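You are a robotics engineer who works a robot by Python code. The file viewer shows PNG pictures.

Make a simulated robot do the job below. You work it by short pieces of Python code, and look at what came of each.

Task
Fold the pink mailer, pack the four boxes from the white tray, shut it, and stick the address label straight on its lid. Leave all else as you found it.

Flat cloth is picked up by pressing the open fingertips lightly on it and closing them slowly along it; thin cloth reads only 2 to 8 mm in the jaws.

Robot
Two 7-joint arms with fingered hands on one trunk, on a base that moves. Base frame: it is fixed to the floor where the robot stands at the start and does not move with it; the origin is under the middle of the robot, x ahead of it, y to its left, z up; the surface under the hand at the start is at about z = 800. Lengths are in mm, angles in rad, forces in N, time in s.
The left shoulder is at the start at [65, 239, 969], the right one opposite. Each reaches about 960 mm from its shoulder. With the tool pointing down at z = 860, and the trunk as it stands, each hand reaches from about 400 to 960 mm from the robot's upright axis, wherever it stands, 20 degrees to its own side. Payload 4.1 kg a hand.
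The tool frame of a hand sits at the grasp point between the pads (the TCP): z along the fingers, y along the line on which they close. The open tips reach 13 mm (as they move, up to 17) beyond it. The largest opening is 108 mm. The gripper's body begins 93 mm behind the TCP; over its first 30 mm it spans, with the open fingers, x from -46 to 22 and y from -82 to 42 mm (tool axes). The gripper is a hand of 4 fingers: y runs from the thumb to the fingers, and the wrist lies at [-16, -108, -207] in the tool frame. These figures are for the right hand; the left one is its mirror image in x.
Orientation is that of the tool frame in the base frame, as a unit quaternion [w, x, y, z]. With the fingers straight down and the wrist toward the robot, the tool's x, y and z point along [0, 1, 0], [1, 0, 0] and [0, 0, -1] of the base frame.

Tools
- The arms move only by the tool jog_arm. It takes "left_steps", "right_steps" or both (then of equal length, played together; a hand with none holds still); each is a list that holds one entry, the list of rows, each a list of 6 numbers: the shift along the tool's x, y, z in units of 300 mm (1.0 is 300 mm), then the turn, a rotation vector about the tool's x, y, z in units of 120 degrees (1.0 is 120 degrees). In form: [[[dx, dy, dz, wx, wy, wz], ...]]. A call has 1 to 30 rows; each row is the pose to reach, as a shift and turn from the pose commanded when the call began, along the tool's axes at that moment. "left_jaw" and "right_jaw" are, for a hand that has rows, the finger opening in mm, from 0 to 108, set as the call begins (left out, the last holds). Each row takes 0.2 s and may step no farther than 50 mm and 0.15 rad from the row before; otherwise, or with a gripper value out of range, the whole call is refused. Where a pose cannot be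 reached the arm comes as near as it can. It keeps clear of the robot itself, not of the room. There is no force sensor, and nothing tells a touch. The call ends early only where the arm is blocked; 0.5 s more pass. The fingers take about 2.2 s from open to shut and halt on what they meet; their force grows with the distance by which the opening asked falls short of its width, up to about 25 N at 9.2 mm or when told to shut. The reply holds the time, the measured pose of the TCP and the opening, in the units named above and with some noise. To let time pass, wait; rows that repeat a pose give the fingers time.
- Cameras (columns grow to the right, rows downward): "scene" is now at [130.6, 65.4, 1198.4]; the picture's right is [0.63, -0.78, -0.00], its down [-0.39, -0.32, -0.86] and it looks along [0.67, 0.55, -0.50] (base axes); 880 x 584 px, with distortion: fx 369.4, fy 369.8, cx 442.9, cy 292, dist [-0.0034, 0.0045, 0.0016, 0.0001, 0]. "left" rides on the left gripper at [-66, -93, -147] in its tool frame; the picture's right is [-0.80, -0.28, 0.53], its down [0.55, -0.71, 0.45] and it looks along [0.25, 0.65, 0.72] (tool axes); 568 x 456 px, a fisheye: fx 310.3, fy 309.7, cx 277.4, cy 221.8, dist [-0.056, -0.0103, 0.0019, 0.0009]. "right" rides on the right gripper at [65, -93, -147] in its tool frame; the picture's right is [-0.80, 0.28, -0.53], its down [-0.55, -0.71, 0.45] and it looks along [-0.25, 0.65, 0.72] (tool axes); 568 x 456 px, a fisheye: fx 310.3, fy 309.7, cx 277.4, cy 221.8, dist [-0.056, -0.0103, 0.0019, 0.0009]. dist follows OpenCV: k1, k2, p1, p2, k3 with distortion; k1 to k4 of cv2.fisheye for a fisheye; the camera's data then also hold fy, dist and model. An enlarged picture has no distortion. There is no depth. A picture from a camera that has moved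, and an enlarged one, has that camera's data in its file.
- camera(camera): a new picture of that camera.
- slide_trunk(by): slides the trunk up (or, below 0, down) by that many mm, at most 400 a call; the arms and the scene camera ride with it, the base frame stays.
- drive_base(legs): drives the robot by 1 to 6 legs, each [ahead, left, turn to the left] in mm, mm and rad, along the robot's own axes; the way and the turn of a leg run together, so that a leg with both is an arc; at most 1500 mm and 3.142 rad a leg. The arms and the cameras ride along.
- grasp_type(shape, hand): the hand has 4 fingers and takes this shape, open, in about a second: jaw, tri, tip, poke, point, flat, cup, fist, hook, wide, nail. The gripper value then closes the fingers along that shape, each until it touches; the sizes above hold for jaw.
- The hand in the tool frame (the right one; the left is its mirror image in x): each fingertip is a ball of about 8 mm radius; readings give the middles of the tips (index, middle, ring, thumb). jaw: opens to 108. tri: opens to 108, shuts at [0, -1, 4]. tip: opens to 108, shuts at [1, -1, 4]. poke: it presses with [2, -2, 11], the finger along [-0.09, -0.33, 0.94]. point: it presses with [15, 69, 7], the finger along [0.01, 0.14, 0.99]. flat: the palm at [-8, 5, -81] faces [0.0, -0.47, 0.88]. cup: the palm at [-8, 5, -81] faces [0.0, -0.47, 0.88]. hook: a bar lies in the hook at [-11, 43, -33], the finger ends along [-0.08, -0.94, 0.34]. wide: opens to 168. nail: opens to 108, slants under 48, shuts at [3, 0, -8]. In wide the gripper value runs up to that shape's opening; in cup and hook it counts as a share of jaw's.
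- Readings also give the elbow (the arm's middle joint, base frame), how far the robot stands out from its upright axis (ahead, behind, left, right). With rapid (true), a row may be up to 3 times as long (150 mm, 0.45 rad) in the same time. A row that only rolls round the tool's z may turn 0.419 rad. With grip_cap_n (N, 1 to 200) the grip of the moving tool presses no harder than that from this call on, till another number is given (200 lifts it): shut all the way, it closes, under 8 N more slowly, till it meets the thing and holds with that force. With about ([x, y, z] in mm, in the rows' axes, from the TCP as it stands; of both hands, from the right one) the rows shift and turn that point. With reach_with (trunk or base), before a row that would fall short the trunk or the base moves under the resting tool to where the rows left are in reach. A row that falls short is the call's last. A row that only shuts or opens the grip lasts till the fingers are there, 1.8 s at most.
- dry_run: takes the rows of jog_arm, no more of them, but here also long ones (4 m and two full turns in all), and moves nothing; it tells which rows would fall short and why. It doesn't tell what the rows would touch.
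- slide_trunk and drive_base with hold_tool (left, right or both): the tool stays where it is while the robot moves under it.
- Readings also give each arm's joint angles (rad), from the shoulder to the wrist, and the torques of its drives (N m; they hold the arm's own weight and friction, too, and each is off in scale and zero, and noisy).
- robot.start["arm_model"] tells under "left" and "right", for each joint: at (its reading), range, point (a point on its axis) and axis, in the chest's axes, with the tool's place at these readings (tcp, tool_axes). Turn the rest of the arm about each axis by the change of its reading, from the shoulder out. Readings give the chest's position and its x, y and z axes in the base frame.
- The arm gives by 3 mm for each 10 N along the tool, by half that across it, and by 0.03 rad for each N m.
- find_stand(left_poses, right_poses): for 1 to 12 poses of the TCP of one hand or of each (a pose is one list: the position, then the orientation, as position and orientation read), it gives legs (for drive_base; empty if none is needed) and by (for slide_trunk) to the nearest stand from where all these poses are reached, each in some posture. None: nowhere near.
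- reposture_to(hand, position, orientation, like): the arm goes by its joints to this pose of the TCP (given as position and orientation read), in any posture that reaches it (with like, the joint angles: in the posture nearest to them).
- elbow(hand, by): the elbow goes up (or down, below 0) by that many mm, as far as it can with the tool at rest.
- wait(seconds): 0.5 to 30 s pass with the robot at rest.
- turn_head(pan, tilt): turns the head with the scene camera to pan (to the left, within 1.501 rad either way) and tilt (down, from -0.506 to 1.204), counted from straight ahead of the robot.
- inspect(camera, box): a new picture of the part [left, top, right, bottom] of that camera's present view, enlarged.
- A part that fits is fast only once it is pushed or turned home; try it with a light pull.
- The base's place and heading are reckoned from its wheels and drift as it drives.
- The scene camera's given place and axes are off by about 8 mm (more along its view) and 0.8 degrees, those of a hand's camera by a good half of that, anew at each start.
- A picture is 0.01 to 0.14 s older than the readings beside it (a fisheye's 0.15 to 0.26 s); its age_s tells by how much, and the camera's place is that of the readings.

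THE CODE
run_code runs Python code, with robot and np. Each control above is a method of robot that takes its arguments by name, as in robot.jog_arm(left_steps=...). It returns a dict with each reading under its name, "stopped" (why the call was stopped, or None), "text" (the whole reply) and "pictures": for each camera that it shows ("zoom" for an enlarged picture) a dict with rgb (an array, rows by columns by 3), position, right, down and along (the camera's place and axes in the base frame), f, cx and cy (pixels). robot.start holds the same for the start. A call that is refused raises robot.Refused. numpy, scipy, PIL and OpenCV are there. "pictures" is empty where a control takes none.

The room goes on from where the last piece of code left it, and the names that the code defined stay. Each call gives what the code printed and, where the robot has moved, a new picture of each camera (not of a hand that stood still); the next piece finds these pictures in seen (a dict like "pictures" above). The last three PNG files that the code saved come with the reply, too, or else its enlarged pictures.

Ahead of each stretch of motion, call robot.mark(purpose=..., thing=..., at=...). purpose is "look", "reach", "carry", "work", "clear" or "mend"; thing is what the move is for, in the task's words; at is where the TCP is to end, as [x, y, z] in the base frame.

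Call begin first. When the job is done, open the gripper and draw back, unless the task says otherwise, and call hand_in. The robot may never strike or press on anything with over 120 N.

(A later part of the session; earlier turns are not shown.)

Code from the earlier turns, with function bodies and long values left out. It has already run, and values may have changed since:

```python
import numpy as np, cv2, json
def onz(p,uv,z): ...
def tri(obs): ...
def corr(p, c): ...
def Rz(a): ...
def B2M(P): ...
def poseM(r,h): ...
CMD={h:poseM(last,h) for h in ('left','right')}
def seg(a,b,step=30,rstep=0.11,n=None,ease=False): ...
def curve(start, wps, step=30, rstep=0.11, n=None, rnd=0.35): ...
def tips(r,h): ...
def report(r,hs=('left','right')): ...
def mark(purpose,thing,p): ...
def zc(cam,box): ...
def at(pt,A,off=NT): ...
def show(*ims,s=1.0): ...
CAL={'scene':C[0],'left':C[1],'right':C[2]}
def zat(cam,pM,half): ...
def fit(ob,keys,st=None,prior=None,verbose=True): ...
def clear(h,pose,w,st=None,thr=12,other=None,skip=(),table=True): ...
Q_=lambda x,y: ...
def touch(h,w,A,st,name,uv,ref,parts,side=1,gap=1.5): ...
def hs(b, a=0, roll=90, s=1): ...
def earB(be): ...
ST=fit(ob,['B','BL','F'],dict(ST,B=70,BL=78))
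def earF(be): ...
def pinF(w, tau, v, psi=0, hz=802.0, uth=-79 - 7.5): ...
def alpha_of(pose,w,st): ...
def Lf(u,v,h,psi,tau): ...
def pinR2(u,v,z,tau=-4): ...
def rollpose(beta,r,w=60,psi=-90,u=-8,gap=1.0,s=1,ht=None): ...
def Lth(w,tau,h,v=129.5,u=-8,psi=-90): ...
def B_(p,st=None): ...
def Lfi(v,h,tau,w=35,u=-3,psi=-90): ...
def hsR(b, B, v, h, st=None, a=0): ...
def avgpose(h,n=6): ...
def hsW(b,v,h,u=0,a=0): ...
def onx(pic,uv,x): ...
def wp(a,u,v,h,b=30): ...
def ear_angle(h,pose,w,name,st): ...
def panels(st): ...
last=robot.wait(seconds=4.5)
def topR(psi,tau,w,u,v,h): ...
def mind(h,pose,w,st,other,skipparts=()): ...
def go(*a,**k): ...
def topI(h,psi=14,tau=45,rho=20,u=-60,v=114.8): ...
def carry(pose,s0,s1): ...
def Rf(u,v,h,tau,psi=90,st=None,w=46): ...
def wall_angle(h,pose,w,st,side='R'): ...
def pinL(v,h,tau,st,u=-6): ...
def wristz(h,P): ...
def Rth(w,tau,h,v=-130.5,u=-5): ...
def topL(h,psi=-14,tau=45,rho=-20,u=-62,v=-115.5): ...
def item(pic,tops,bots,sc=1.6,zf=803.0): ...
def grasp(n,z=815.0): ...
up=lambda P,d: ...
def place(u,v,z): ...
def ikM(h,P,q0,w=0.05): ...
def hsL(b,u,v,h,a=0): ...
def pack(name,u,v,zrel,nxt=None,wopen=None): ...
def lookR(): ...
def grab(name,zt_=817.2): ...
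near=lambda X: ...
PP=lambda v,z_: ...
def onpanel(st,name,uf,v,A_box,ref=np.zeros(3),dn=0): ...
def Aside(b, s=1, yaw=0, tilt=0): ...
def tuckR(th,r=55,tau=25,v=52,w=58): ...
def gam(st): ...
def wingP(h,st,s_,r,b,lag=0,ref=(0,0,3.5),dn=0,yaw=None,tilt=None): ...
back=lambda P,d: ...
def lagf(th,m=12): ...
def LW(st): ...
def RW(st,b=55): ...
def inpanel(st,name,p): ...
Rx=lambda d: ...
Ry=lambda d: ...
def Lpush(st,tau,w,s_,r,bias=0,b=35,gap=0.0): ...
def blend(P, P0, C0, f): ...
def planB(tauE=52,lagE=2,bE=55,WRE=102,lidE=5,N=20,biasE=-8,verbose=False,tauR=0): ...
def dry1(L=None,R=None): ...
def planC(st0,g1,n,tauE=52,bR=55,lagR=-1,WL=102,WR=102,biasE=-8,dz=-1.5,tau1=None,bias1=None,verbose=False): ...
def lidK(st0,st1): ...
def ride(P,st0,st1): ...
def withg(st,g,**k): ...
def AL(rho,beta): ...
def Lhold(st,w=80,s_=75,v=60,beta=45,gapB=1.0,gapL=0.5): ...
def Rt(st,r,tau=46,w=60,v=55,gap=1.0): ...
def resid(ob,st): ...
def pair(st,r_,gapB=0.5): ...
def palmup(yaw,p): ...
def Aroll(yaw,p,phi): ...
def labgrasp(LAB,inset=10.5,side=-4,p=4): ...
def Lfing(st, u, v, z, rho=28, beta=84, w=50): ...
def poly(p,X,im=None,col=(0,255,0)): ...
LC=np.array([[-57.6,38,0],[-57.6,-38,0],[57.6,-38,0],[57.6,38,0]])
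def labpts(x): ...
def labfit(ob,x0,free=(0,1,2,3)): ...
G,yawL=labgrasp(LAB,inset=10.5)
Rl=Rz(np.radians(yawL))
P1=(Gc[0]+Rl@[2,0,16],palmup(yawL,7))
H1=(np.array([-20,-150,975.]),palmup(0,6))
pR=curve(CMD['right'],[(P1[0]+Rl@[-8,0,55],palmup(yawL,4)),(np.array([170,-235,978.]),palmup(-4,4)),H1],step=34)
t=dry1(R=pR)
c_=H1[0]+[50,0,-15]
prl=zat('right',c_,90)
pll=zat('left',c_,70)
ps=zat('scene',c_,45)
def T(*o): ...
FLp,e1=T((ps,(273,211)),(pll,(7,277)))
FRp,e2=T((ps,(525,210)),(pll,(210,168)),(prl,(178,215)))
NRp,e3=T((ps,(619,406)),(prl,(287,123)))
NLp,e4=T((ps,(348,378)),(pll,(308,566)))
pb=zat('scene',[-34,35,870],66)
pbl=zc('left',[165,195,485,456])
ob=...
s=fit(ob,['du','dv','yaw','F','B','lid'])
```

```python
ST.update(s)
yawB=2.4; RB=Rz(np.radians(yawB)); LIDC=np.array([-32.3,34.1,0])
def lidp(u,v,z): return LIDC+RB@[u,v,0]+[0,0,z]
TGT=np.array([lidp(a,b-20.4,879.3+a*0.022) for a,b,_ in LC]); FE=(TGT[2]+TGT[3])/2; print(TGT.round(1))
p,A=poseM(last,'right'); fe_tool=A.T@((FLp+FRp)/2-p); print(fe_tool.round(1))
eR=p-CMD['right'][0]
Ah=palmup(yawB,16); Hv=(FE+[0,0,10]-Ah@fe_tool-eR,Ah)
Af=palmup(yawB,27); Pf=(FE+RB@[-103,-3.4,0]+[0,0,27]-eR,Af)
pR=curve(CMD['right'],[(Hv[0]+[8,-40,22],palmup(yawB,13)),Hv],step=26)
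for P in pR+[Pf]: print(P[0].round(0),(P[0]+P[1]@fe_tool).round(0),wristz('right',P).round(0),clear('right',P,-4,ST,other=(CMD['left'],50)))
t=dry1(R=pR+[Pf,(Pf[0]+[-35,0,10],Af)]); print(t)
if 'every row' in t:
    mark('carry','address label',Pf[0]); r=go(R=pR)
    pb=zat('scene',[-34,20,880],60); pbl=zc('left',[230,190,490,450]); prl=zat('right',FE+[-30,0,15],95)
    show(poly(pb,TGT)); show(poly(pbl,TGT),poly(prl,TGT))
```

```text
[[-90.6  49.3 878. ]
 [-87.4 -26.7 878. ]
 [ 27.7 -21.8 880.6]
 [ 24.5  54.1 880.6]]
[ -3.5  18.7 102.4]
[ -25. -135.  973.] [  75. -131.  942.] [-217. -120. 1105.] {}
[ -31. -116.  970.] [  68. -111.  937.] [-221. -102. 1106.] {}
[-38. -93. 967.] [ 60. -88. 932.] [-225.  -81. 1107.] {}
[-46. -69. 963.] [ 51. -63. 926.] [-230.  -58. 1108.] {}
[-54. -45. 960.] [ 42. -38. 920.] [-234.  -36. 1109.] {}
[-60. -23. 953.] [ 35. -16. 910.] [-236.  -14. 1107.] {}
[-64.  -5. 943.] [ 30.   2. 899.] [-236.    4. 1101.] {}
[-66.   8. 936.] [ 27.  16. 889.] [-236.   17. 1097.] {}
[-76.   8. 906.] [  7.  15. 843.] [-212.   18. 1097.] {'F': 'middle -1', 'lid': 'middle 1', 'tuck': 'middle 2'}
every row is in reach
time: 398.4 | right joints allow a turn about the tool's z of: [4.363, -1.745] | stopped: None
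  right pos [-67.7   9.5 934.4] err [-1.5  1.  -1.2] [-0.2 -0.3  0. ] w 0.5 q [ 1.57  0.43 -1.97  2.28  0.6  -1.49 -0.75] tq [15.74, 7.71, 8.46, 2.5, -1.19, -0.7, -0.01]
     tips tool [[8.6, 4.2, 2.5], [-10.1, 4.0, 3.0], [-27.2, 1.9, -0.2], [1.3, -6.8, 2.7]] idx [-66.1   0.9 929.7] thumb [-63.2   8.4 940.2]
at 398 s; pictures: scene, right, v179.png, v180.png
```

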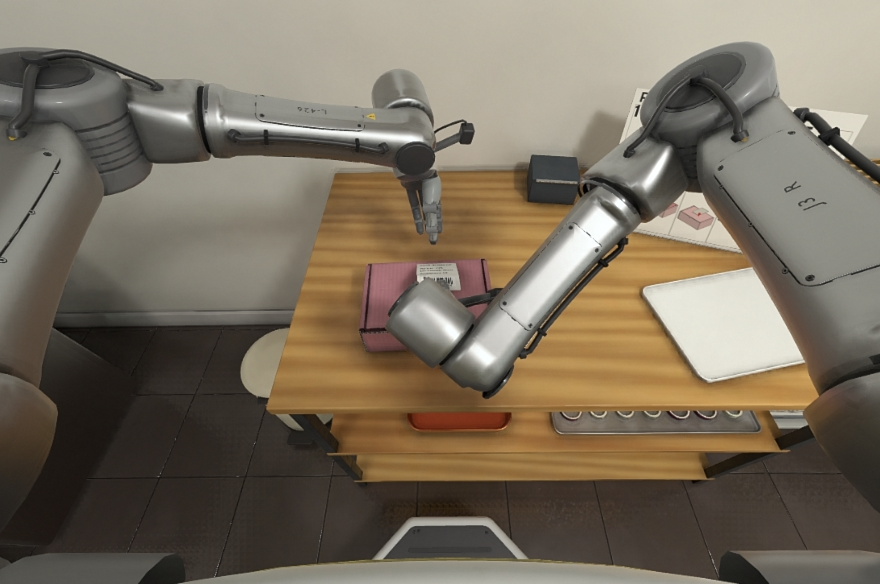

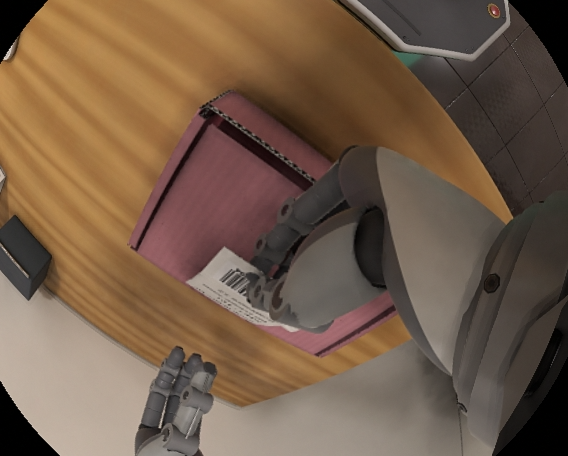

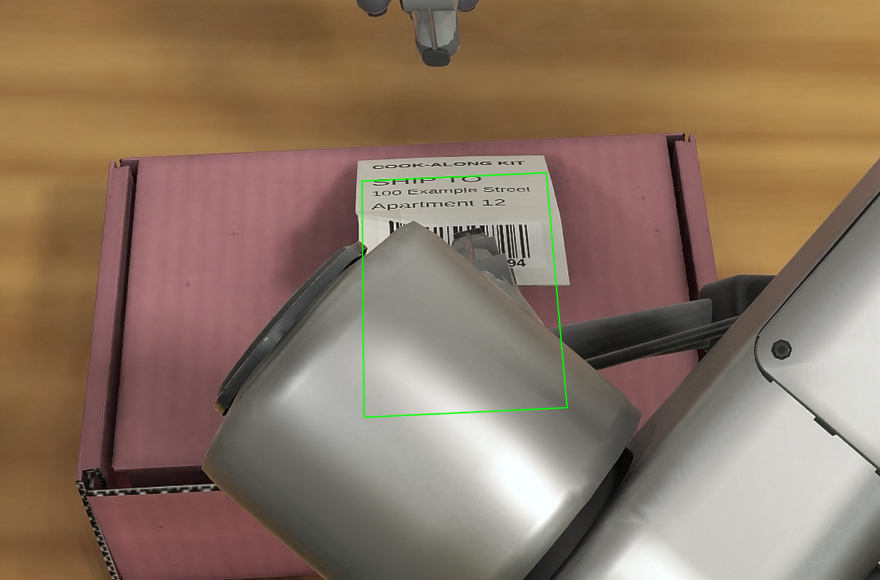

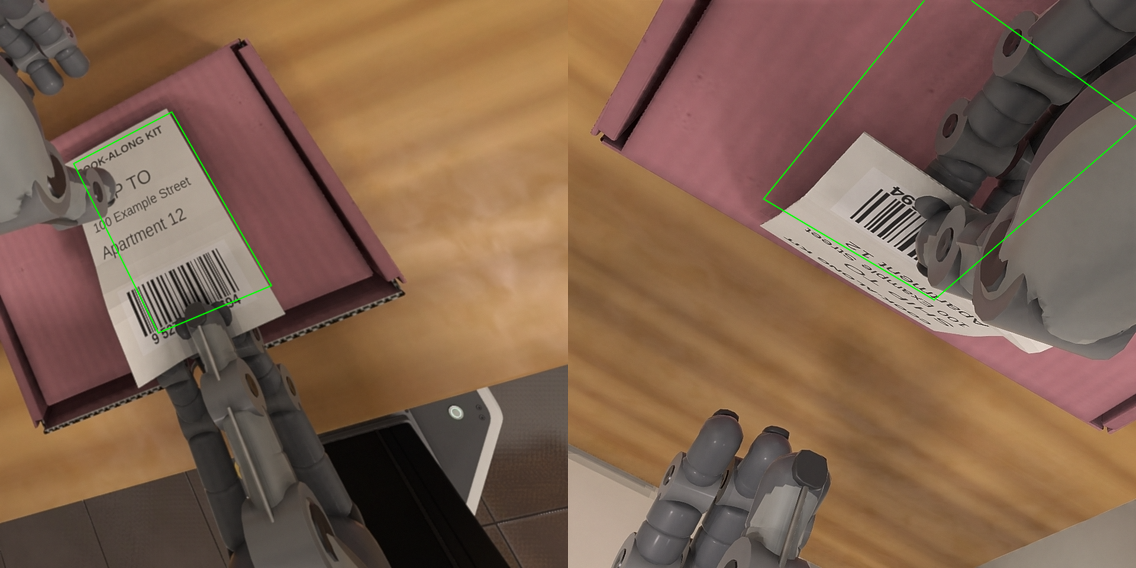

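```python
FRp,e2=T((pb,(545,155)),(pbl,(167,109)),(prl,(192,226))); NRp,e3=T((pb,(569,285)),(pbl,(285,314)),(prl,(295,132))); FLp,e1=T((pb,(357,161)),(prl,(370,331)))
BRp,e5=T((pb,(669,135)),(pbl,(232,44)),(prl,(52,151)))
inl=lambda p:(RB.T@(p-LIDC)).round(1)
for n,p,e in (('FL',FLp,e1),('FR',FRp,e2),('NR',NRp,e3),('lidBR',BRp,e5)): print(n,inl(p),e)
print('FL at z',inl(B2M(onz(pb,(357,161),FRp[2]+1.5))),inl(B2M(onz(pb,(545,155),FRp[2]))),'NL',inl(B2M(onz(pbl,(137,387),NRp[2]+13))),'NR',inl(B2M(onz(pbl,(285,314),NRp[2]))),'FR',inl(B2M(onz(pbl,(167,109),FRp[2]))))
print(inl(poseM(last,'right')[0]))
```

```text
FL [ 51.   18.6 898.7] [0.9 0.9]
FR [ 60.1 -56.5 889.3] [1.7 0.8 2.2]
NR [-43.2 -58.8 934.4] [0.4 0.9 1.2]
lidBR [  77.2 -111.5  878.7] [0.2 2.3 2.4]
FL at z [ 59.3  18.7 890.8] [ 59.3 -58.1 889.3] NL [-40.8  14.8 947.4] NR [-43.  -59.6 934.4] FR [ 60.6 -57.2 889.3]
[-36.4 -23.1 934.4]
at 398 s; pictures: none, as the robot has not moved
```

```python
yl=yawB-0.7; C=CMD['right']
c1=(C[0]+RB@[0,-0.6,-8.5],palmup(yl,16))
Pf=(c1[0]+RB@[-9.3,0,-17.0],palmup(yl,27))
pR=[(C[0]+RB@[0,-0.5,-4],palmup(yl,16)),c1]+seg(c1,Pf,n=5,ease=True)
def Ltip(u,v,dz,rho=28,beta=86,w=36):
    A=RB@AL(rho,beta); return at(lidp(u,v,879.3+u*0.022+7.3+dz)-np.array([-2.3,0,-1.8]),A,np.array([10,w/2+8,4.]))
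Lp=Ltip(40,-18.6,-3)
print([ (Lp[1]@np.array(t)).round(1) for t in ([-9,26,4],[10,26,4],[27.5,26.5,0.6],[1.4,-26,2.5])])
pL=curve(CMD['left'],[Ltip(46,-18,24),Ltip(40,-18.6,4)],step=16,n=8); pL+=[Ltip(40,-18.6,0),Lp]
for k,P in enumerate(pL): print(P[0].round(0),clear('left',P,36,ST,other=(pR[min(k,len(pR)-1)],-4)))
print(Pf[0],clear('right',Pf,-4,ST))
t=dry1(pL,pR); print(t)
if 'every row' in t:
    mark('carry','address label',Pf[0]); r=go(pL,pR,lj=36)
    pb=zat('scene',[-34,20,880],60); pbl=zat('left',lidp(0,-20,880),110); prl=zat('right',FE+[-50,0,5],110)
    show(poly(pb,TGT)); show(poly(pbl,TGT),poly(prl,TGT)); print([inl(x) for x in tips(r,'left')])
```

```text
[array([ 21.7,  -8.4, -15.2]), array([ 20.3,  10.6, -16.3]), array([ 21.1,  28.3, -14.7]), array([-24.2,   0.2,   9.9])]
[ 42.  16. 956.] {}
[ 34.  15. 951.] {}
[ 24.  13. 946.] {}
[ 14.  11. 940.] {}
[  3.   9. 934.] {}
[ -4.   7. 926.] {}
[ -7.   7. 917.] {'lid': 'middletip 12', 'HAND': 'thumbtip-thumbtip 25'}
[-10.   7. 910.] {'lid': 'middletip 4', 'HAND': 'thumbtip-thumbtip 22'}
[-10.   7. 906.] {'B': 'middle 11', 'lid': 'middletip 0', 'HAND': 'thumbtip-thumbtip 21'}
[-10.   7. 903.] {'B': 'middle 8', 'lid': 'middletip -3', 'HAND': 'thumbtip-thumbtip 22'}
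[-75.55267147   7.4941399  910.12710452] {'F': 'middle 2', 'lid': 'middle 5', 'tuck': 'middle 6'}
every row is in reach
time: 400.9 | left joints allow a turn about the tool's z of: [2.443, -1.92] | right joints allow a turn about the tool's z of: [3.84, -1.745] | stopped: None
  left pos [-11.3   9.2 903. ] err [-1.7  2.6  0.4] [ 0.2 -0.4 -0.1] w 34.5 q [ 1.43  0.65 -1.6   1.84  1.27 -1.19  1.64] tq [26.89, 7.49, 12.77, 0.58, -0.93, 0.09, 0.32]
     tips tool [[-8.3, 23.8, 4.2], [10.0, 23.7, 4.2], [27.2, 26.3, 1.2], [2.0, -27.4, 3.4]] idx [  8.5   1.5 888.7] thumb [-37.2   9.9 912.6]
  right pos [-75.9   8.6 908.8] err [-0.3  1.1 -1.3] [-0.2 -0.5  0.1] w 1.3 q [ 1.55  0.46 -1.92  2.24  0.76 -1.35 -0.84] tq [16.22, 6.8, 8.78, 2.82, -1.08, -0.62, 0.01]
     tips tool [[8.6, 4.2, 2.5], [-10.1, 4.0, 3.0], [-27.2, 1.9, -0.2], [1.2, -7.6, 2.2]] idx [-75.2  -0.  904. ] thumb [-70.5   7.6 914.6]
[array([ 39.4, -34.3, 888.7]), array([ 38.7, -16.1, 887.7]), array([ 41.9,   1.3, 888.2]), array([ -5.9, -24. , 912.6])]
at 401 s; pictures: scene, right, left, v181.png, v182.png
```

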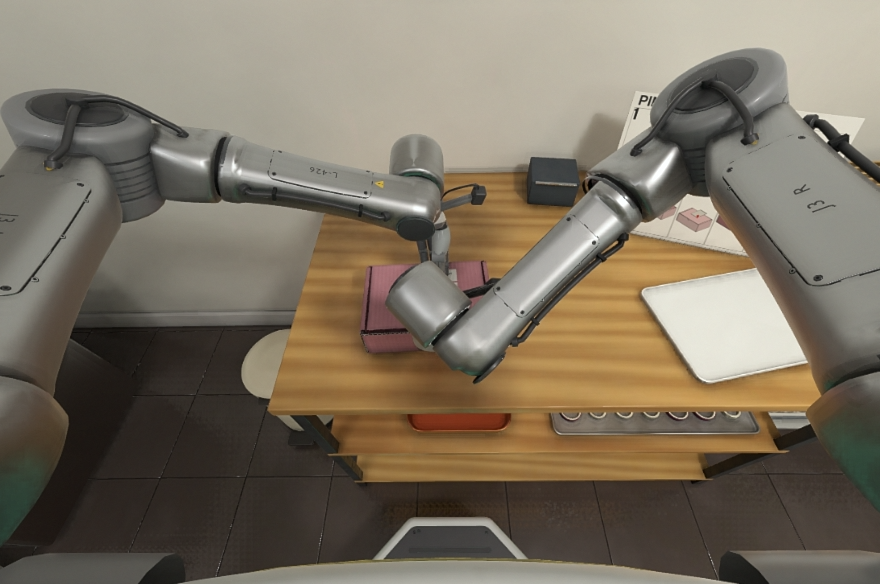

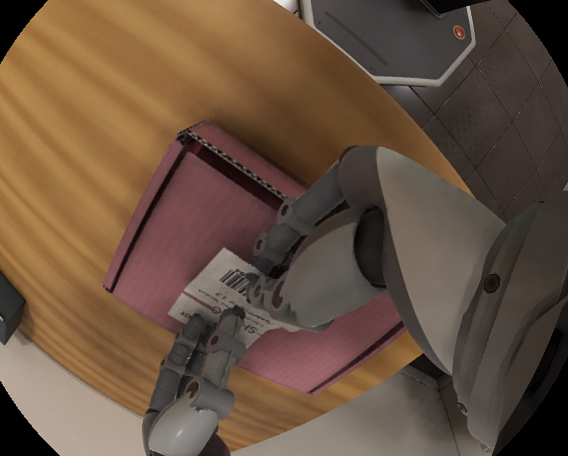

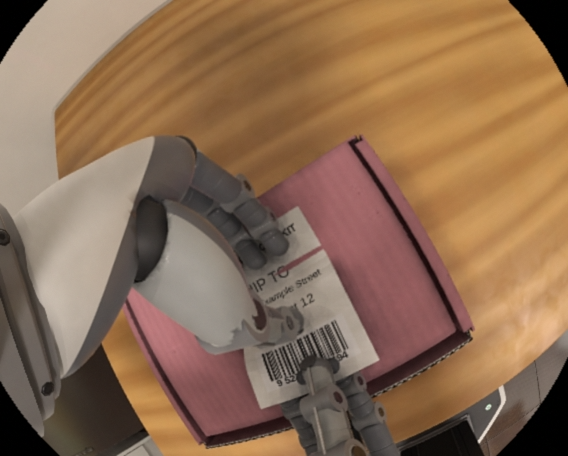

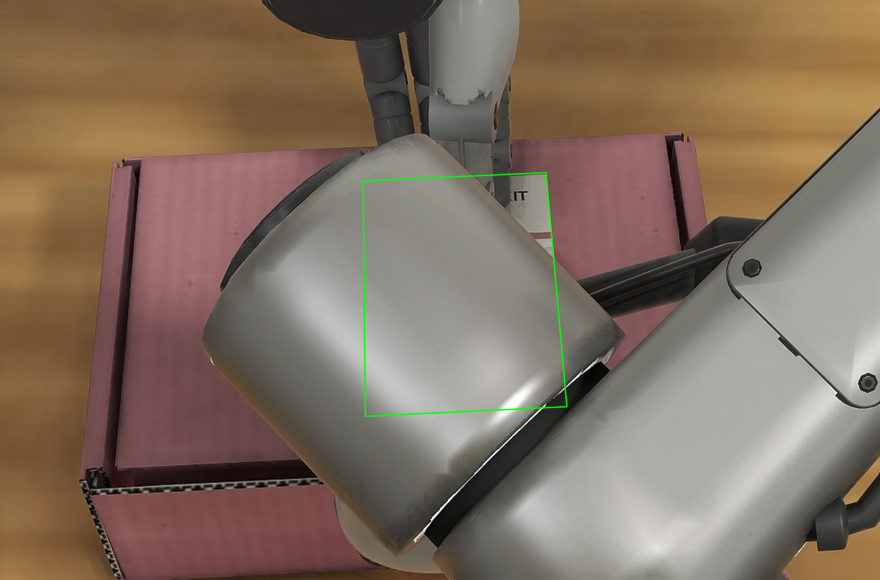

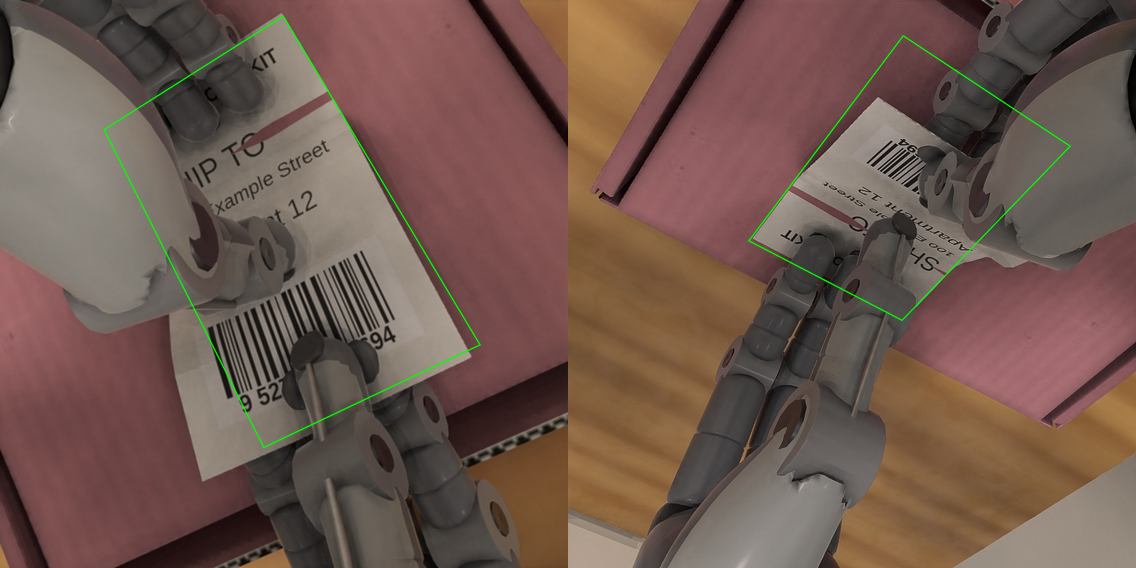

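```python
C=CMD['right']
a1=(C[0]+RB@[1,0,3],C[1]); a2=(C[0]+RB@[-1,0,6.5],C[1]); a3=(C[0]+RB@[-14,0,12],C[1])
Rrest=(np.array([-130,-230,1010.]),palmup(10,30))
pR=[a1,a2,a3]+curve(a3,[(C[0]+RB@[-48,-4,28],C[1]),(np.array([-132,-90,970.]),palmup(5,29)),Rrest],step=34)
for k,P in enumerate(pR[:7]): print(P[0].round(0),clear('right',P,min(14,5*k+2),ST,other=(CMD['left'],36)))
t=dry1(R=pR); print(t)
if 'every row' in t:
    mark('clear','address label',Rrest[0]); r=go(R=pR,rj=14)
    pb=zat('scene',[-34,20,880],60); pbl=zat('left',lidp(0,-20,880),110)
    show(pb['rgb'],poly(pb,TGT)); show(pbl['rgb'],poly(pbl,TGT))
```

```text
[-75.   8. 913.] {'F': 'middle 4', 'lid': 'middle 7', 'tuck': 'middle 8', 'HAND': 'thumbtip-thumbtip 20'}
[-77.   7. 917.] {'F': 'middle 7', 'lid': 'middle 9', 'tuck': 'middle 9', 'HAND': 'thumbtip-thumbtip 21'}
[-90.   7. 922.] {'F': 'middle 11'}
[-107.    4.  930.] {}
[-124.   -8.  941.] {}
[-127.  -35.  951.] {}
[-130.  -65.  961.] {}
right hand would fall short: row 8, 9, 10, 11, 12, 13 (row 8: joint 3, 4 at its end (1 is at the shoulder); short by 24.0 mm and 0.017 rad; another posture of the arm reaches the last pose; with reach_with the robot looks for a pl
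at 401 s; pictures: scene
```

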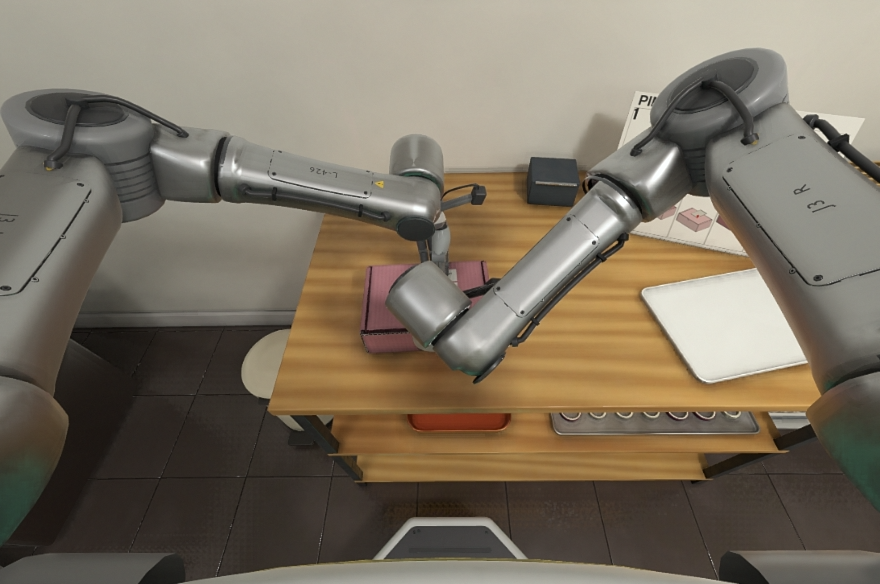

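```python
Rrest=(np.array([-70,-215,975.]),palmup(28,48))
pR=[a1,a2,a3]+curve(a3,[(C[0]+RB@[-38,-4,25],palmup(3,29)),(np.array([-105,-85,955.]),palmup(12,38)),Rrest],step=34)
for k,P in enumerate(pR): print(P[0].round(0),wristz('right',P).round(0),clear('right',P,min(14,5*k+2),ST,other=(CMD['left'],36)))
t=dry1(R=pR); print(t)
if 'every row' in t:
    mark('clear','address label',Rrest[0]); r=go(R=pR,rj=14)
    pb=zat('scene',[-34,20,880],60); pbl=zat('left',lidp(0,-20,880),110)
    show(pb['rgb'],poly(pb,TGT)); show(pbl['rgb'],poly(pbl,TGT))
```

```text
[-75.   8. 913.] [-210.   20. 1103.] {'F': 'middle 4', 'lid': 'middle 7', 'tuck': 'middle 8', 'HAND': 'thumbtip-thumbtip 20'}
[-77.   7. 917.] [-212.   19. 1107.] {'F': 'middle 7', 'lid': 'middle 9', 'tuck': 'middle 9', 'HAND': 'thumbtip-thumbtip 21'}
[-90.   7. 922.] [-225.   19. 1112.] {'F': 'middle 11'}
[-107.    3.  932.] [-238.   13. 1125.] {}
[-111.  -19.  940.] [-234.  -13. 1139.] {}
[-109.  -48.  947.] [-220.  -47. 1152.] {}
[-105.  -79.  953.] [-205.  -83. 1165.] {}
[ -98. -111.  959.] [-188. -119. 1175.] {}
[ -90. -142.  964.] [-171. -152. 1183.] {}
[ -82. -171.  968.] [-154. -183. 1190.] {}
[ -75. -196.  972.] [-140. -208. 1197.] {}
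[ -70. -215.  975.] [-129. -228. 1201.] {}
every row is in reach
time: 404.3 | right joints allow a turn about the tool's z of: [3.316, -0.698] | stopped: None
  right pos [ -71.2 -214.7  973.9] err [-1.2  0.3 -1.1] [-0.  -0.3 -0.2] w 13.3 q [ 1.79  1.2  -2.07  2.43  1.32 -0.92 -2.05] tq [13.97, 3.48, 8.56, -0.04, -0.82, 0.11, -0.03]
     tips tool [[8.6, 14.2, 3.8], [-10.2, 14.6, 4.2], [-27.3, 15.0, 0.0], [-0.4, -14.6, 3.5]] idx [ -74.2 -226.   961.6] thumb [ -59.8 -208.2  981.1]
at 404 s; pictures: scene, right, v183.png, v184.png
```

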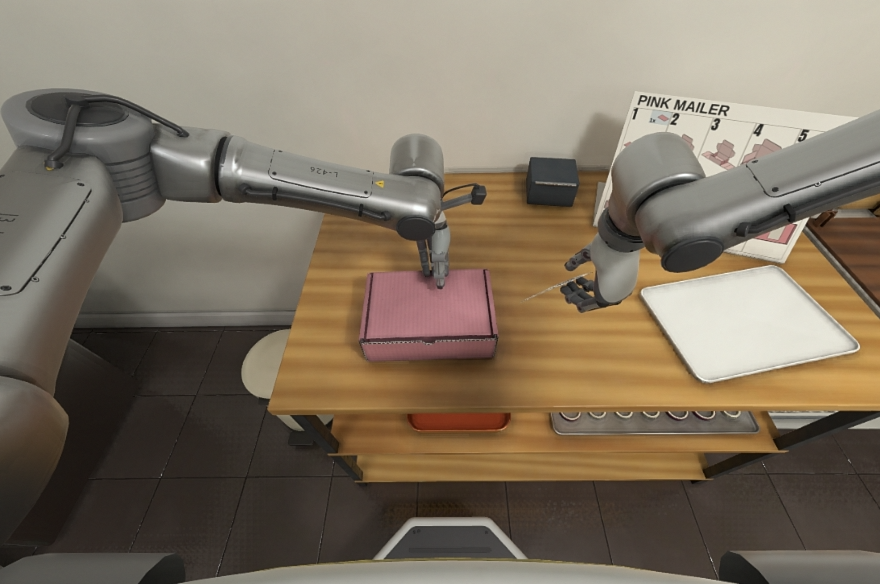

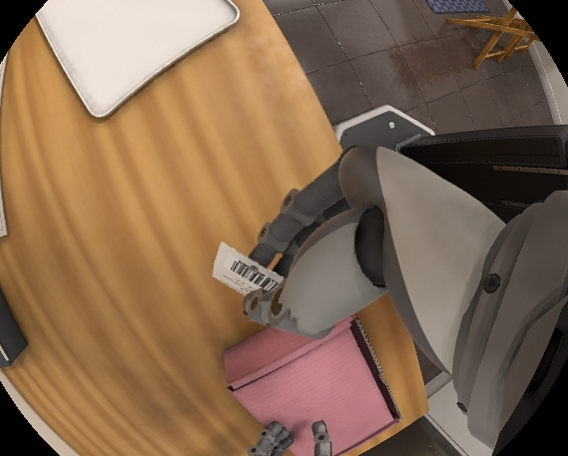

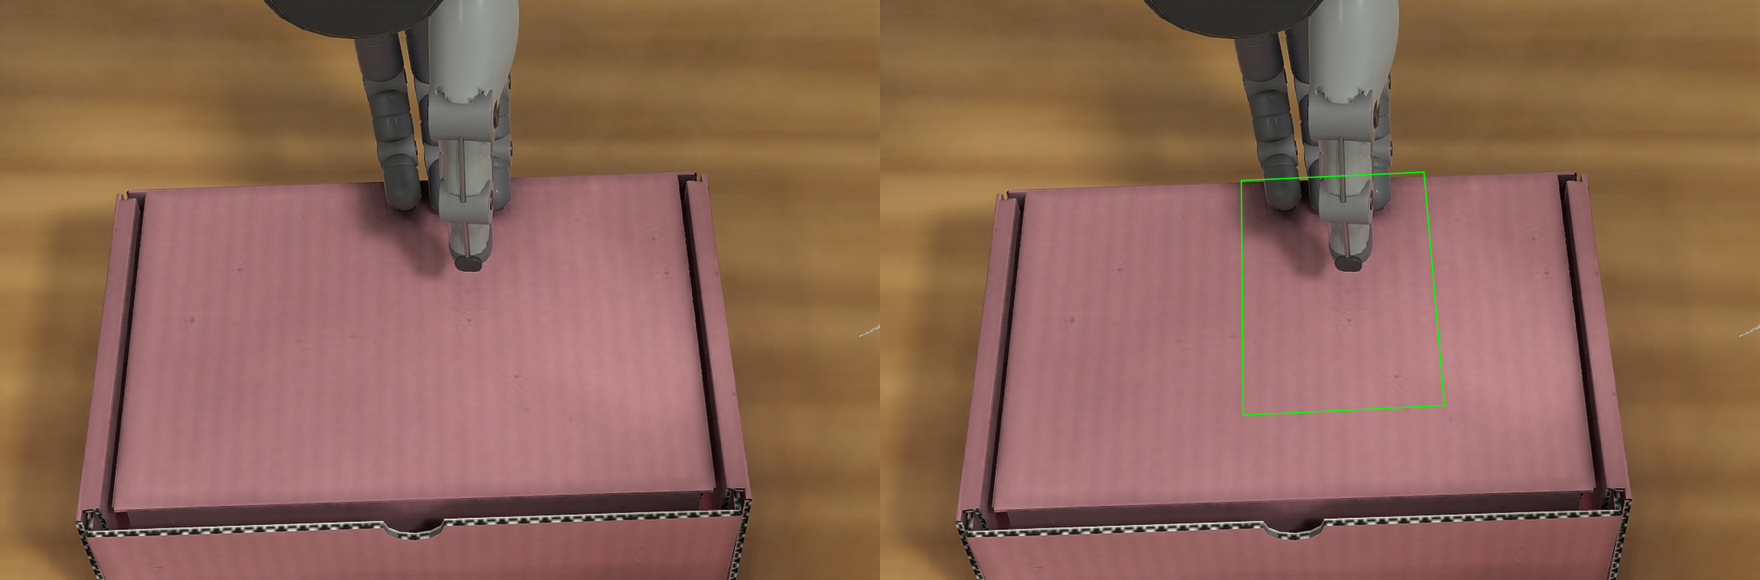

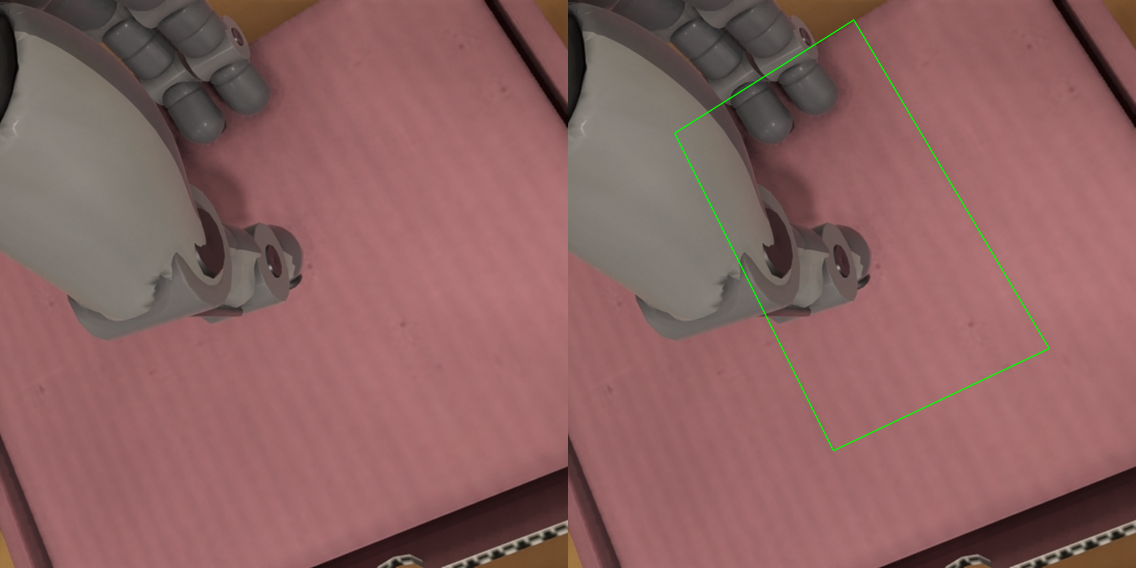

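```python
c_=poseM(last,'right')[0]+[15,10,-30]
ps=zat('scene',c_,32); prl=zc('right',[200,215,320,335]); pll=zat('left',c_,60)
show(ps['rgb']); show(prl['rgb'],pll['rgb']); show(robot.camera(camera='left')['pictures']['left']['rgb'])
report(last)
```

```text
time: 404.3 | right joints allow a turn about the tool's z of: [3.316, -0.698] | stopped: None
  left pos [-11.9   8.8 904.4] err [-2.3  2.2  1.8] [ 0.5 -0.5 -0.1] w 35.6 q [ 1.43  0.65 -1.6   1.84  1.27 -1.19  1.64] tq [27.38, 7.79, 11.4, -1.15, -1.07, 0.35, 0.38]
     tips tool [[-9.6, 26.1, 4.4], [10.0, 26.9, 4.1], [27.2, 26.3, 1.2], [2.0, -27.4, 3.4]] idx [  9.9  -0.1 889. ] thumb [-37.9   9.5 913.9]
  right pos [ -71.2 -214.7  973.9] err [-1.2  0.3 -1.1] [-0.  -0.3 -0.2] w 13.3 q [ 1.79  1.2  -2.07  2.43  1.32 -0.92 -2.05] tq [13.97, 3.48, 8.56, -0.04, -0.82, 0.11, -0.03]
     tips tool [[8.6, 14.2, 3.8], [-10.2, 14.6, 4.2], [-27.3, 15.0, 0.0], [-0.4, -14.6, 3.5]] idx [ -74.2 -226.   961.6] thumb [ -59.8 -208.2  981.1]
at 404 s; pictures: v185.png, v186.png, v187.png
```

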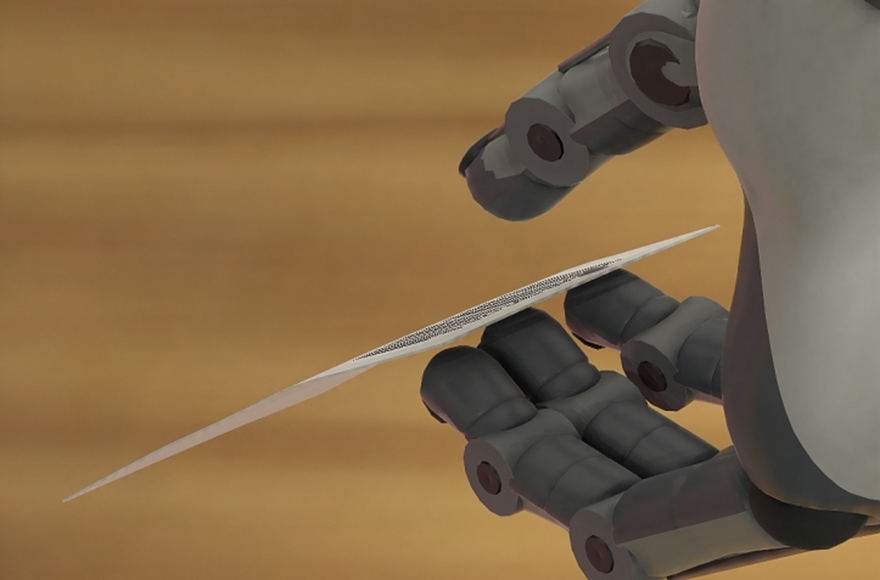

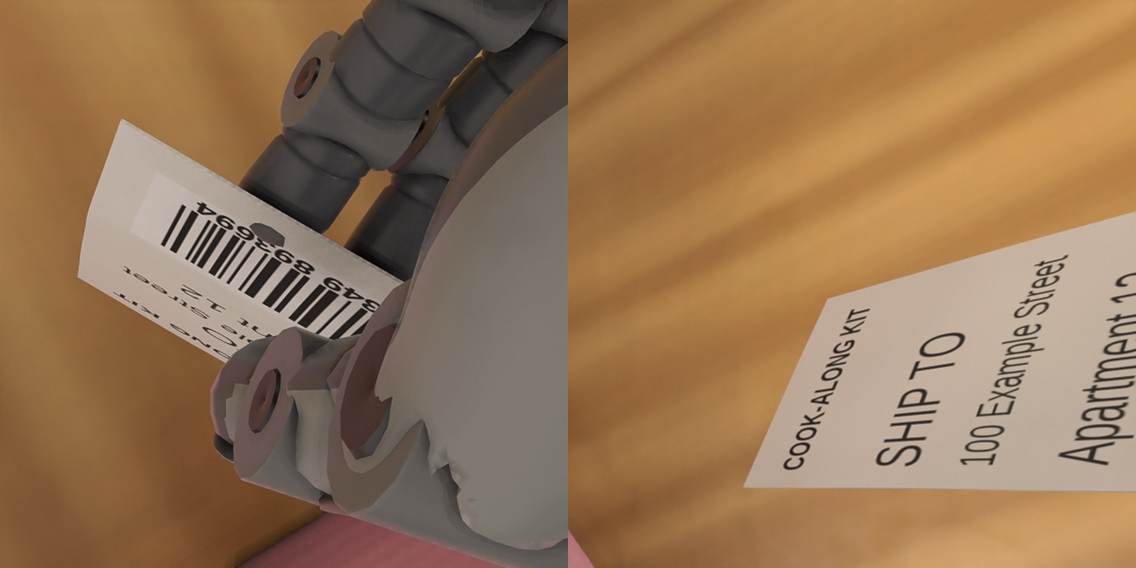

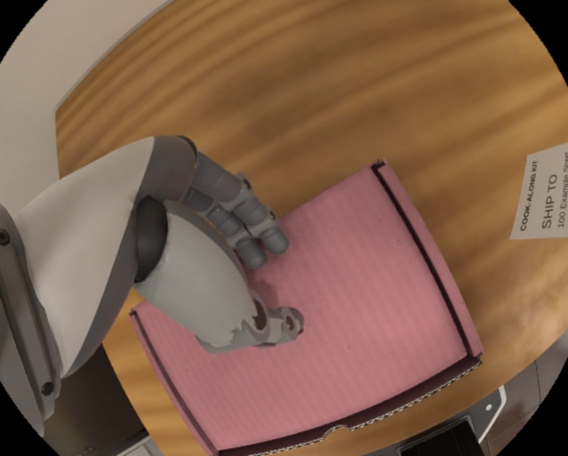

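```python
p,A=poseM(last,'right')
NRp,e3=T((ps,(719,226)),(prl,(122,119))); FLp,e1=T((ps,(63,501)),(pll,(176,487))); FRp,e2=T((pll,(259,298)),(prl,(78,276)))
for n,x_,e in (('FL',FLp,e1),('FR',FRp,e2),('NR',NRp,e3)): print(n,x_.round(1),e,'tool',(A.T@(x_-p)).round(1))
print(np.linalg.norm(FLp-FRp),np.linalg.norm(FRp-NRp))
ps3=zat('scene',p+[0,0,-10],14); pr3=zc('right',[225,235,295,305]); pl3=zc('left',[470,120,568,260])
show(ps3['rgb'],pr3['rgb']); pb=zat('scene',[-54,35,870],66); pbl=zc('left',[120,140,500,456]); show(pb['rgb'],pbl['rgb'])
```

```text
FL [ -64.  -139.5  888.5] [0.4 0.4] tool [-63.3  26.6  90.9]
FR [ -25.6 -203.2  869.5] [1.2 1.2] tool [ 10.8  36.4 108. ]
NR [ -59.1 -248.5  966.8] [1.3 1.3] tool [35.6  8.6  1.9]
76.70296554438055 112.45330508663696
at 404 s; pictures: v188.png, v189.png
```

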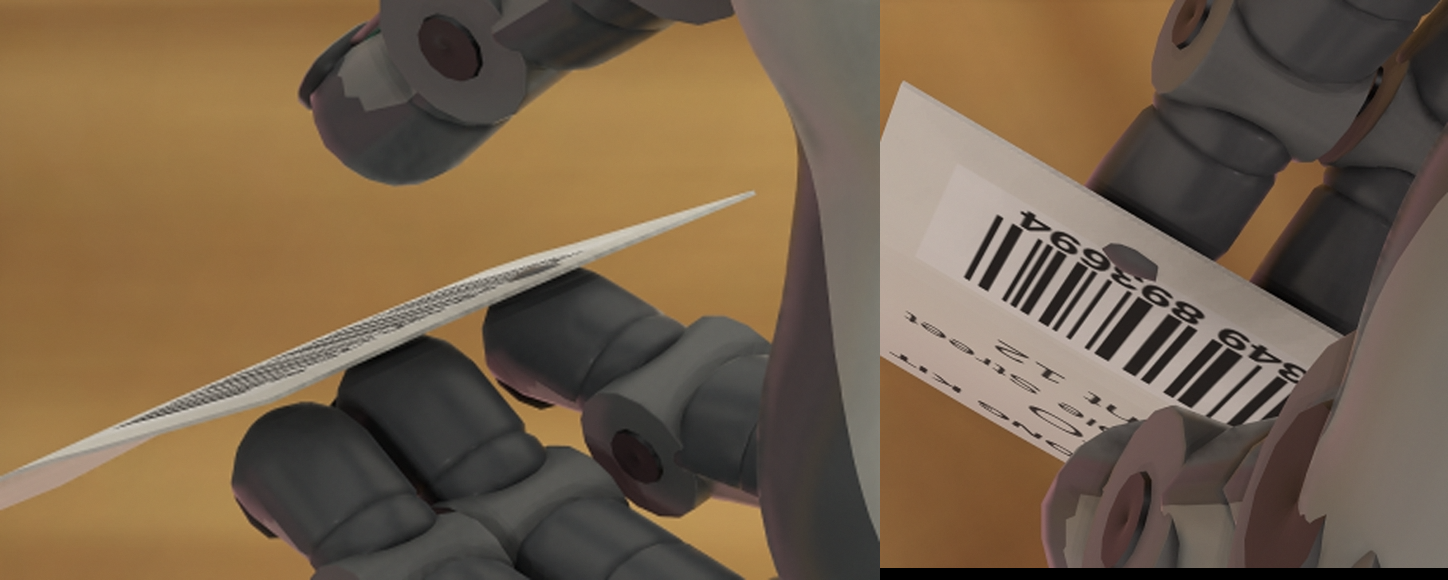

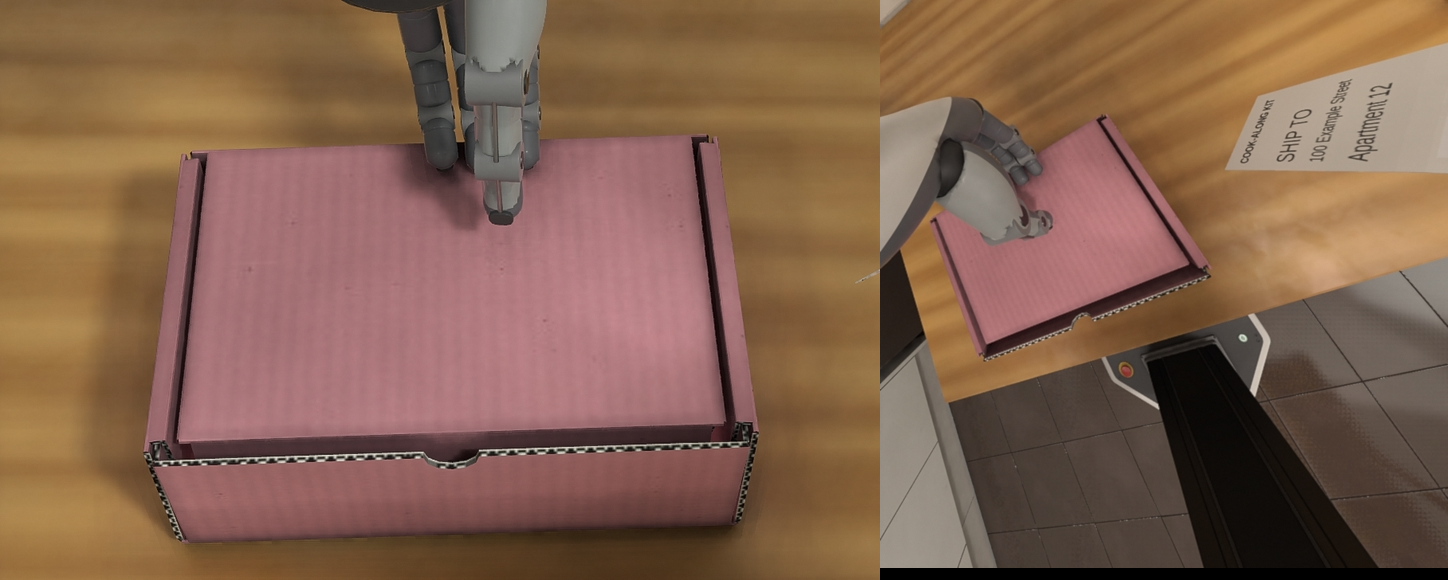

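```python
X=np.array([B2M(onz(pb,c,z)) for c,z in zip([(207,153),(691,137),(724,423),(178,443)],(881,881,877.7,877.7))]); print(X.round(1))
for n,a,b in (('BR',(691,137),(217,121)),('FR',(724,423),(309,266)),('FL',(178,443),(106,342))):
    x_,e=T((pb,a),(pbl,b)); print(n,x_.round(1),e)
d=(X[0]-X[1])+(X[3]-X[2]); yawB=float(np.degrees(np.arctan2(-d[0],d[1]))); LIDC=np.r_[X.mean(0)[:2],0]; RB=Rz(np.radians(yawB)); print(yawB,LIDC)
ST.update(du=LIDC[0]-2,dv=LIDC[1]-0.4,yaw=yawB)
TGT=np.array([lidp(a,b-20.4,879.3+a*0.022) for a,b,_ in LC]); FE=(TGT[2]+TGT[3])/2
def labframe(FLp,FRp,NRp,pose):
    p,A=pose; fl,fr,nr=[A.T@(x-p) for x in (FLp,FRp,NRp)]
    ev=(fl-fr)/np.linalg.norm(fl-fr); eu=fr-nr; eu=eu-(eu@ev)*ev; L=np.linalg.norm(eu); eu/=L
    return dict(E=np.stack([eu,ev,np.cross(eu,ev)],1),fe=(fl+fr)/2,ne=nr+38*ev,L=L)
LF=labframe(FLp,FRp,NRp,poseM(last,'right')); print({k:np.round(v,2) for k,v in LF.items()})
def Alab(c,dy=0): return Rz(np.radians(yawB+dy))@Ry(c)@LF['E'].T
Hv=at(FE+[0,0,14],Alab(34),LF['fe'])
Pf=at(FE+RB@[-109.5,0,0]+[0,0,29],Alab(42),LF['ne'])
for P in (Hv,Pf): print(P[0].round(0),P[1][:,2].round(2),P[1][:,0].round(2),wristz('right',P).round(0),clear('right',P,14,ST,other=(Ltip(32,-19,0,w=30),30)))
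pR=curve(CMD['right'],[(Hv[0]+[5,-85,28],seg(CMD['right'],Hv,n=3)[1][1]),Hv],step=26)
Lw=Ltip(85,-15,48,w=30); pL=curve(CMD['left'],[(CMD['left'][0]+[4,0,22],CMD['left'][1]),Lw],step=16)
for k,P in enumerate(pR): print(P[0].round(0),(P[0]+P[1]@LF['fe']).round(0),clear('right',P,14,ST,other=(pL[min(k,len(pL)-1)],30)))
print(len(pL),dry1(pL,pR+[Pf,(Pf[0]+[-30,0,3],Pf[1])]))
```

```text
[[  19.1  143.2  881. ]
 [  24.5  -77.2  881. ]
 [-125.   -80.   877.7]
 [-131.   138.7  877.7]]
BR [ 24.6 -77.6 881. ] [0.4 0.4]
FR [-124.5  -80.   876.8] [0.1 0.1]
FL [-128.2  140.4  873.8] [0.8 0.8]
1.4975016857607517 [-53.1194896   31.15768225   0.        ]
{'E': array([[-0.25, -0.97,  0.06],
       [ 0.24, -0.13, -0.96],
       [ 0.94, -0.22,  0.27]]), 'fe': array([-26.27,  31.49,  99.49]), 'ne': array([-1.15,  3.78, -6.55]), 'L': np.float64(112.41)}
[-81.  11. 959.] [ 0.93 -0.2  -0.3 ] [-0.14 -0.97  0.19] [-236.   82. 1120.] {'HAND': 'thumbtip-thumb 12'}
[-97.   8. 910.] [ 0.88 -0.2  -0.43] [-0.12 -0.97  0.21] [-228.   79. 1090.] {'F': 'ring -4', 'lid': 'ring -4', 'tuck': 'ring -3', 'HAND': 'thumbtip-thumbtip 16'}
[ -71. -200.  976.] [ -40. -159.  882.] {}
[ -71. -182.  978.] [ -34. -143.  885.] {}
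[ -72. -161.  980.] [ -27. -125.  889.] {}
[ -73. -137.  982.] [ -21. -106.  893.] {}
[ -74. -113.  984.] [-14. -86. 899.] {}
[-75. -88. 985.] [ -8. -66. 904.] {}
[-77. -63. 982.] [ -4. -47. 905.] {}
[-78. -41. 976.] [ -1. -29. 903.] {}
[-79. -21. 970.] [  2. -12. 899.] {}
[-80.  -3. 964.] [  4.   1. 897.] {}
[-81.  11. 959.] [  5.  12. 895.] {}
5 every row is in reach
at 404 s; pictures: scene
```

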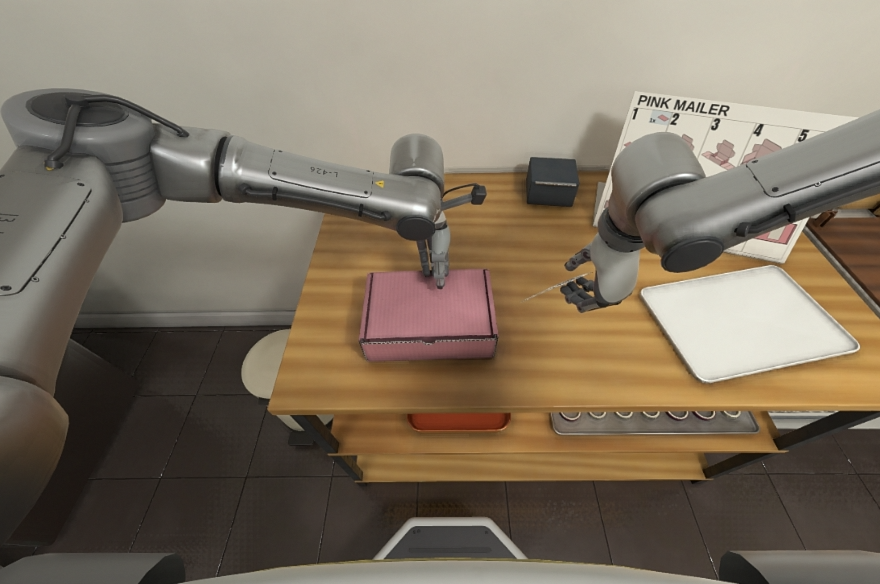

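```python
Hv=at(FE+[0,0,22],Alab(36),LF['fe']); C=CMD['right']; m=seg(C,Hv,n=10)
pR=curve(C,[(np.array([-72,-175,1003.]),m[3][1]),(Hv[0]+[3,-65,22],m[7][1]),Hv],step=26)
for k,P in enumerate(pR): print(P[0].round(0),(P[0]+P[1]@LF['fe']).round(0),clear('right',P,14,ST,other=(pL[min(k,len(pL)-1)],30)))
t=dry1(pL,pR); print(t)
if 'every row' in t:
    mark('mend','address label',Hv[0]); r=go(pL,pR,lj=30)
    pb=zat('scene',[-45,15,890],55); pbl=zat('left',lidp(0,-20,900),110); prl=zat('right',FE+[-40,0,35],90)
    show(poly(pb,TGT)); show(poly(pbl,TGT),poly(prl,TGT))
```

```text
[ -70. -207.  981.] [ -39. -166.  887.] {}
[ -71. -197.  988.] [ -32. -158.  895.] {}
[ -72. -185.  996.] [ -25. -151.  905.] {}
[ -72. -166. 1002.] [ -17. -136.  914.] {}
[ -73. -141. 1000.] [ -13. -115.  915.] {}
[ -74. -115.  998.] [ -9. -93. 915.] {}
[-75. -89. 995.] [ -5. -71. 915.] {}
[-75. -64. 993.] [ -2. -51. 916.] {}
[-76. -41. 988.] [  1. -31. 913.] {}
[-77. -21. 981.] [  3. -14. 909.] {}
[-78.  -3. 975.] [  4.   0. 905.] {}
[-79.  11. 970.] [  5.  12. 903.] {}
every row is in reach
time: 407.9 | left joints allow a turn about the tool's z of: [2.269, -1.745] | right joints allow a turn about the tool's z of: [4.363, -0.698] | stopped: None
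  left pos [ 14.9   9.3 952.3] err [-1.8  1.  -0.9] [ 0.3  0.  -0.1] w 30.0 q [ 1.52  0.67 -1.55  1.79  1.4  -1.22  1.53] tq [31.62, 8.82, 14.78, -0.92, -1.06, 0.27, 0.3]
     tips tool [[-9.0, 22.6, 4.1], [8.9, 22.3, 4.0], [27.1, 24.9, 0.4], [1.8, -23.8, 2.2]] idx [ 33.4   0.5 938.6] thumb [ -7.3  10.3 961.4]
  right pos [-79.8  12.  967.8] err [-1.1  1.1 -2.3] [-0.1 -0.2  0.1] w 13.5 q [ 1.99  0.23 -2.06  2.21  1.16 -1.27 -0.6 ] tq [14.88, 12.28, 7.2, -0.71, -0.77, -1.02, 0.06]
     tips tool [[8.2, 14.1, 3.9], [-10.2, 14.6, 4.2], [-27.3, 15.0, 0.0], [-0.4, -14.6, 3.5]] idx [-82.4   1.3 955.1] thumb [-71.2  13.7 980. ]
at 408 s; pictures: scene, right, left, v190.png, v191.png
```

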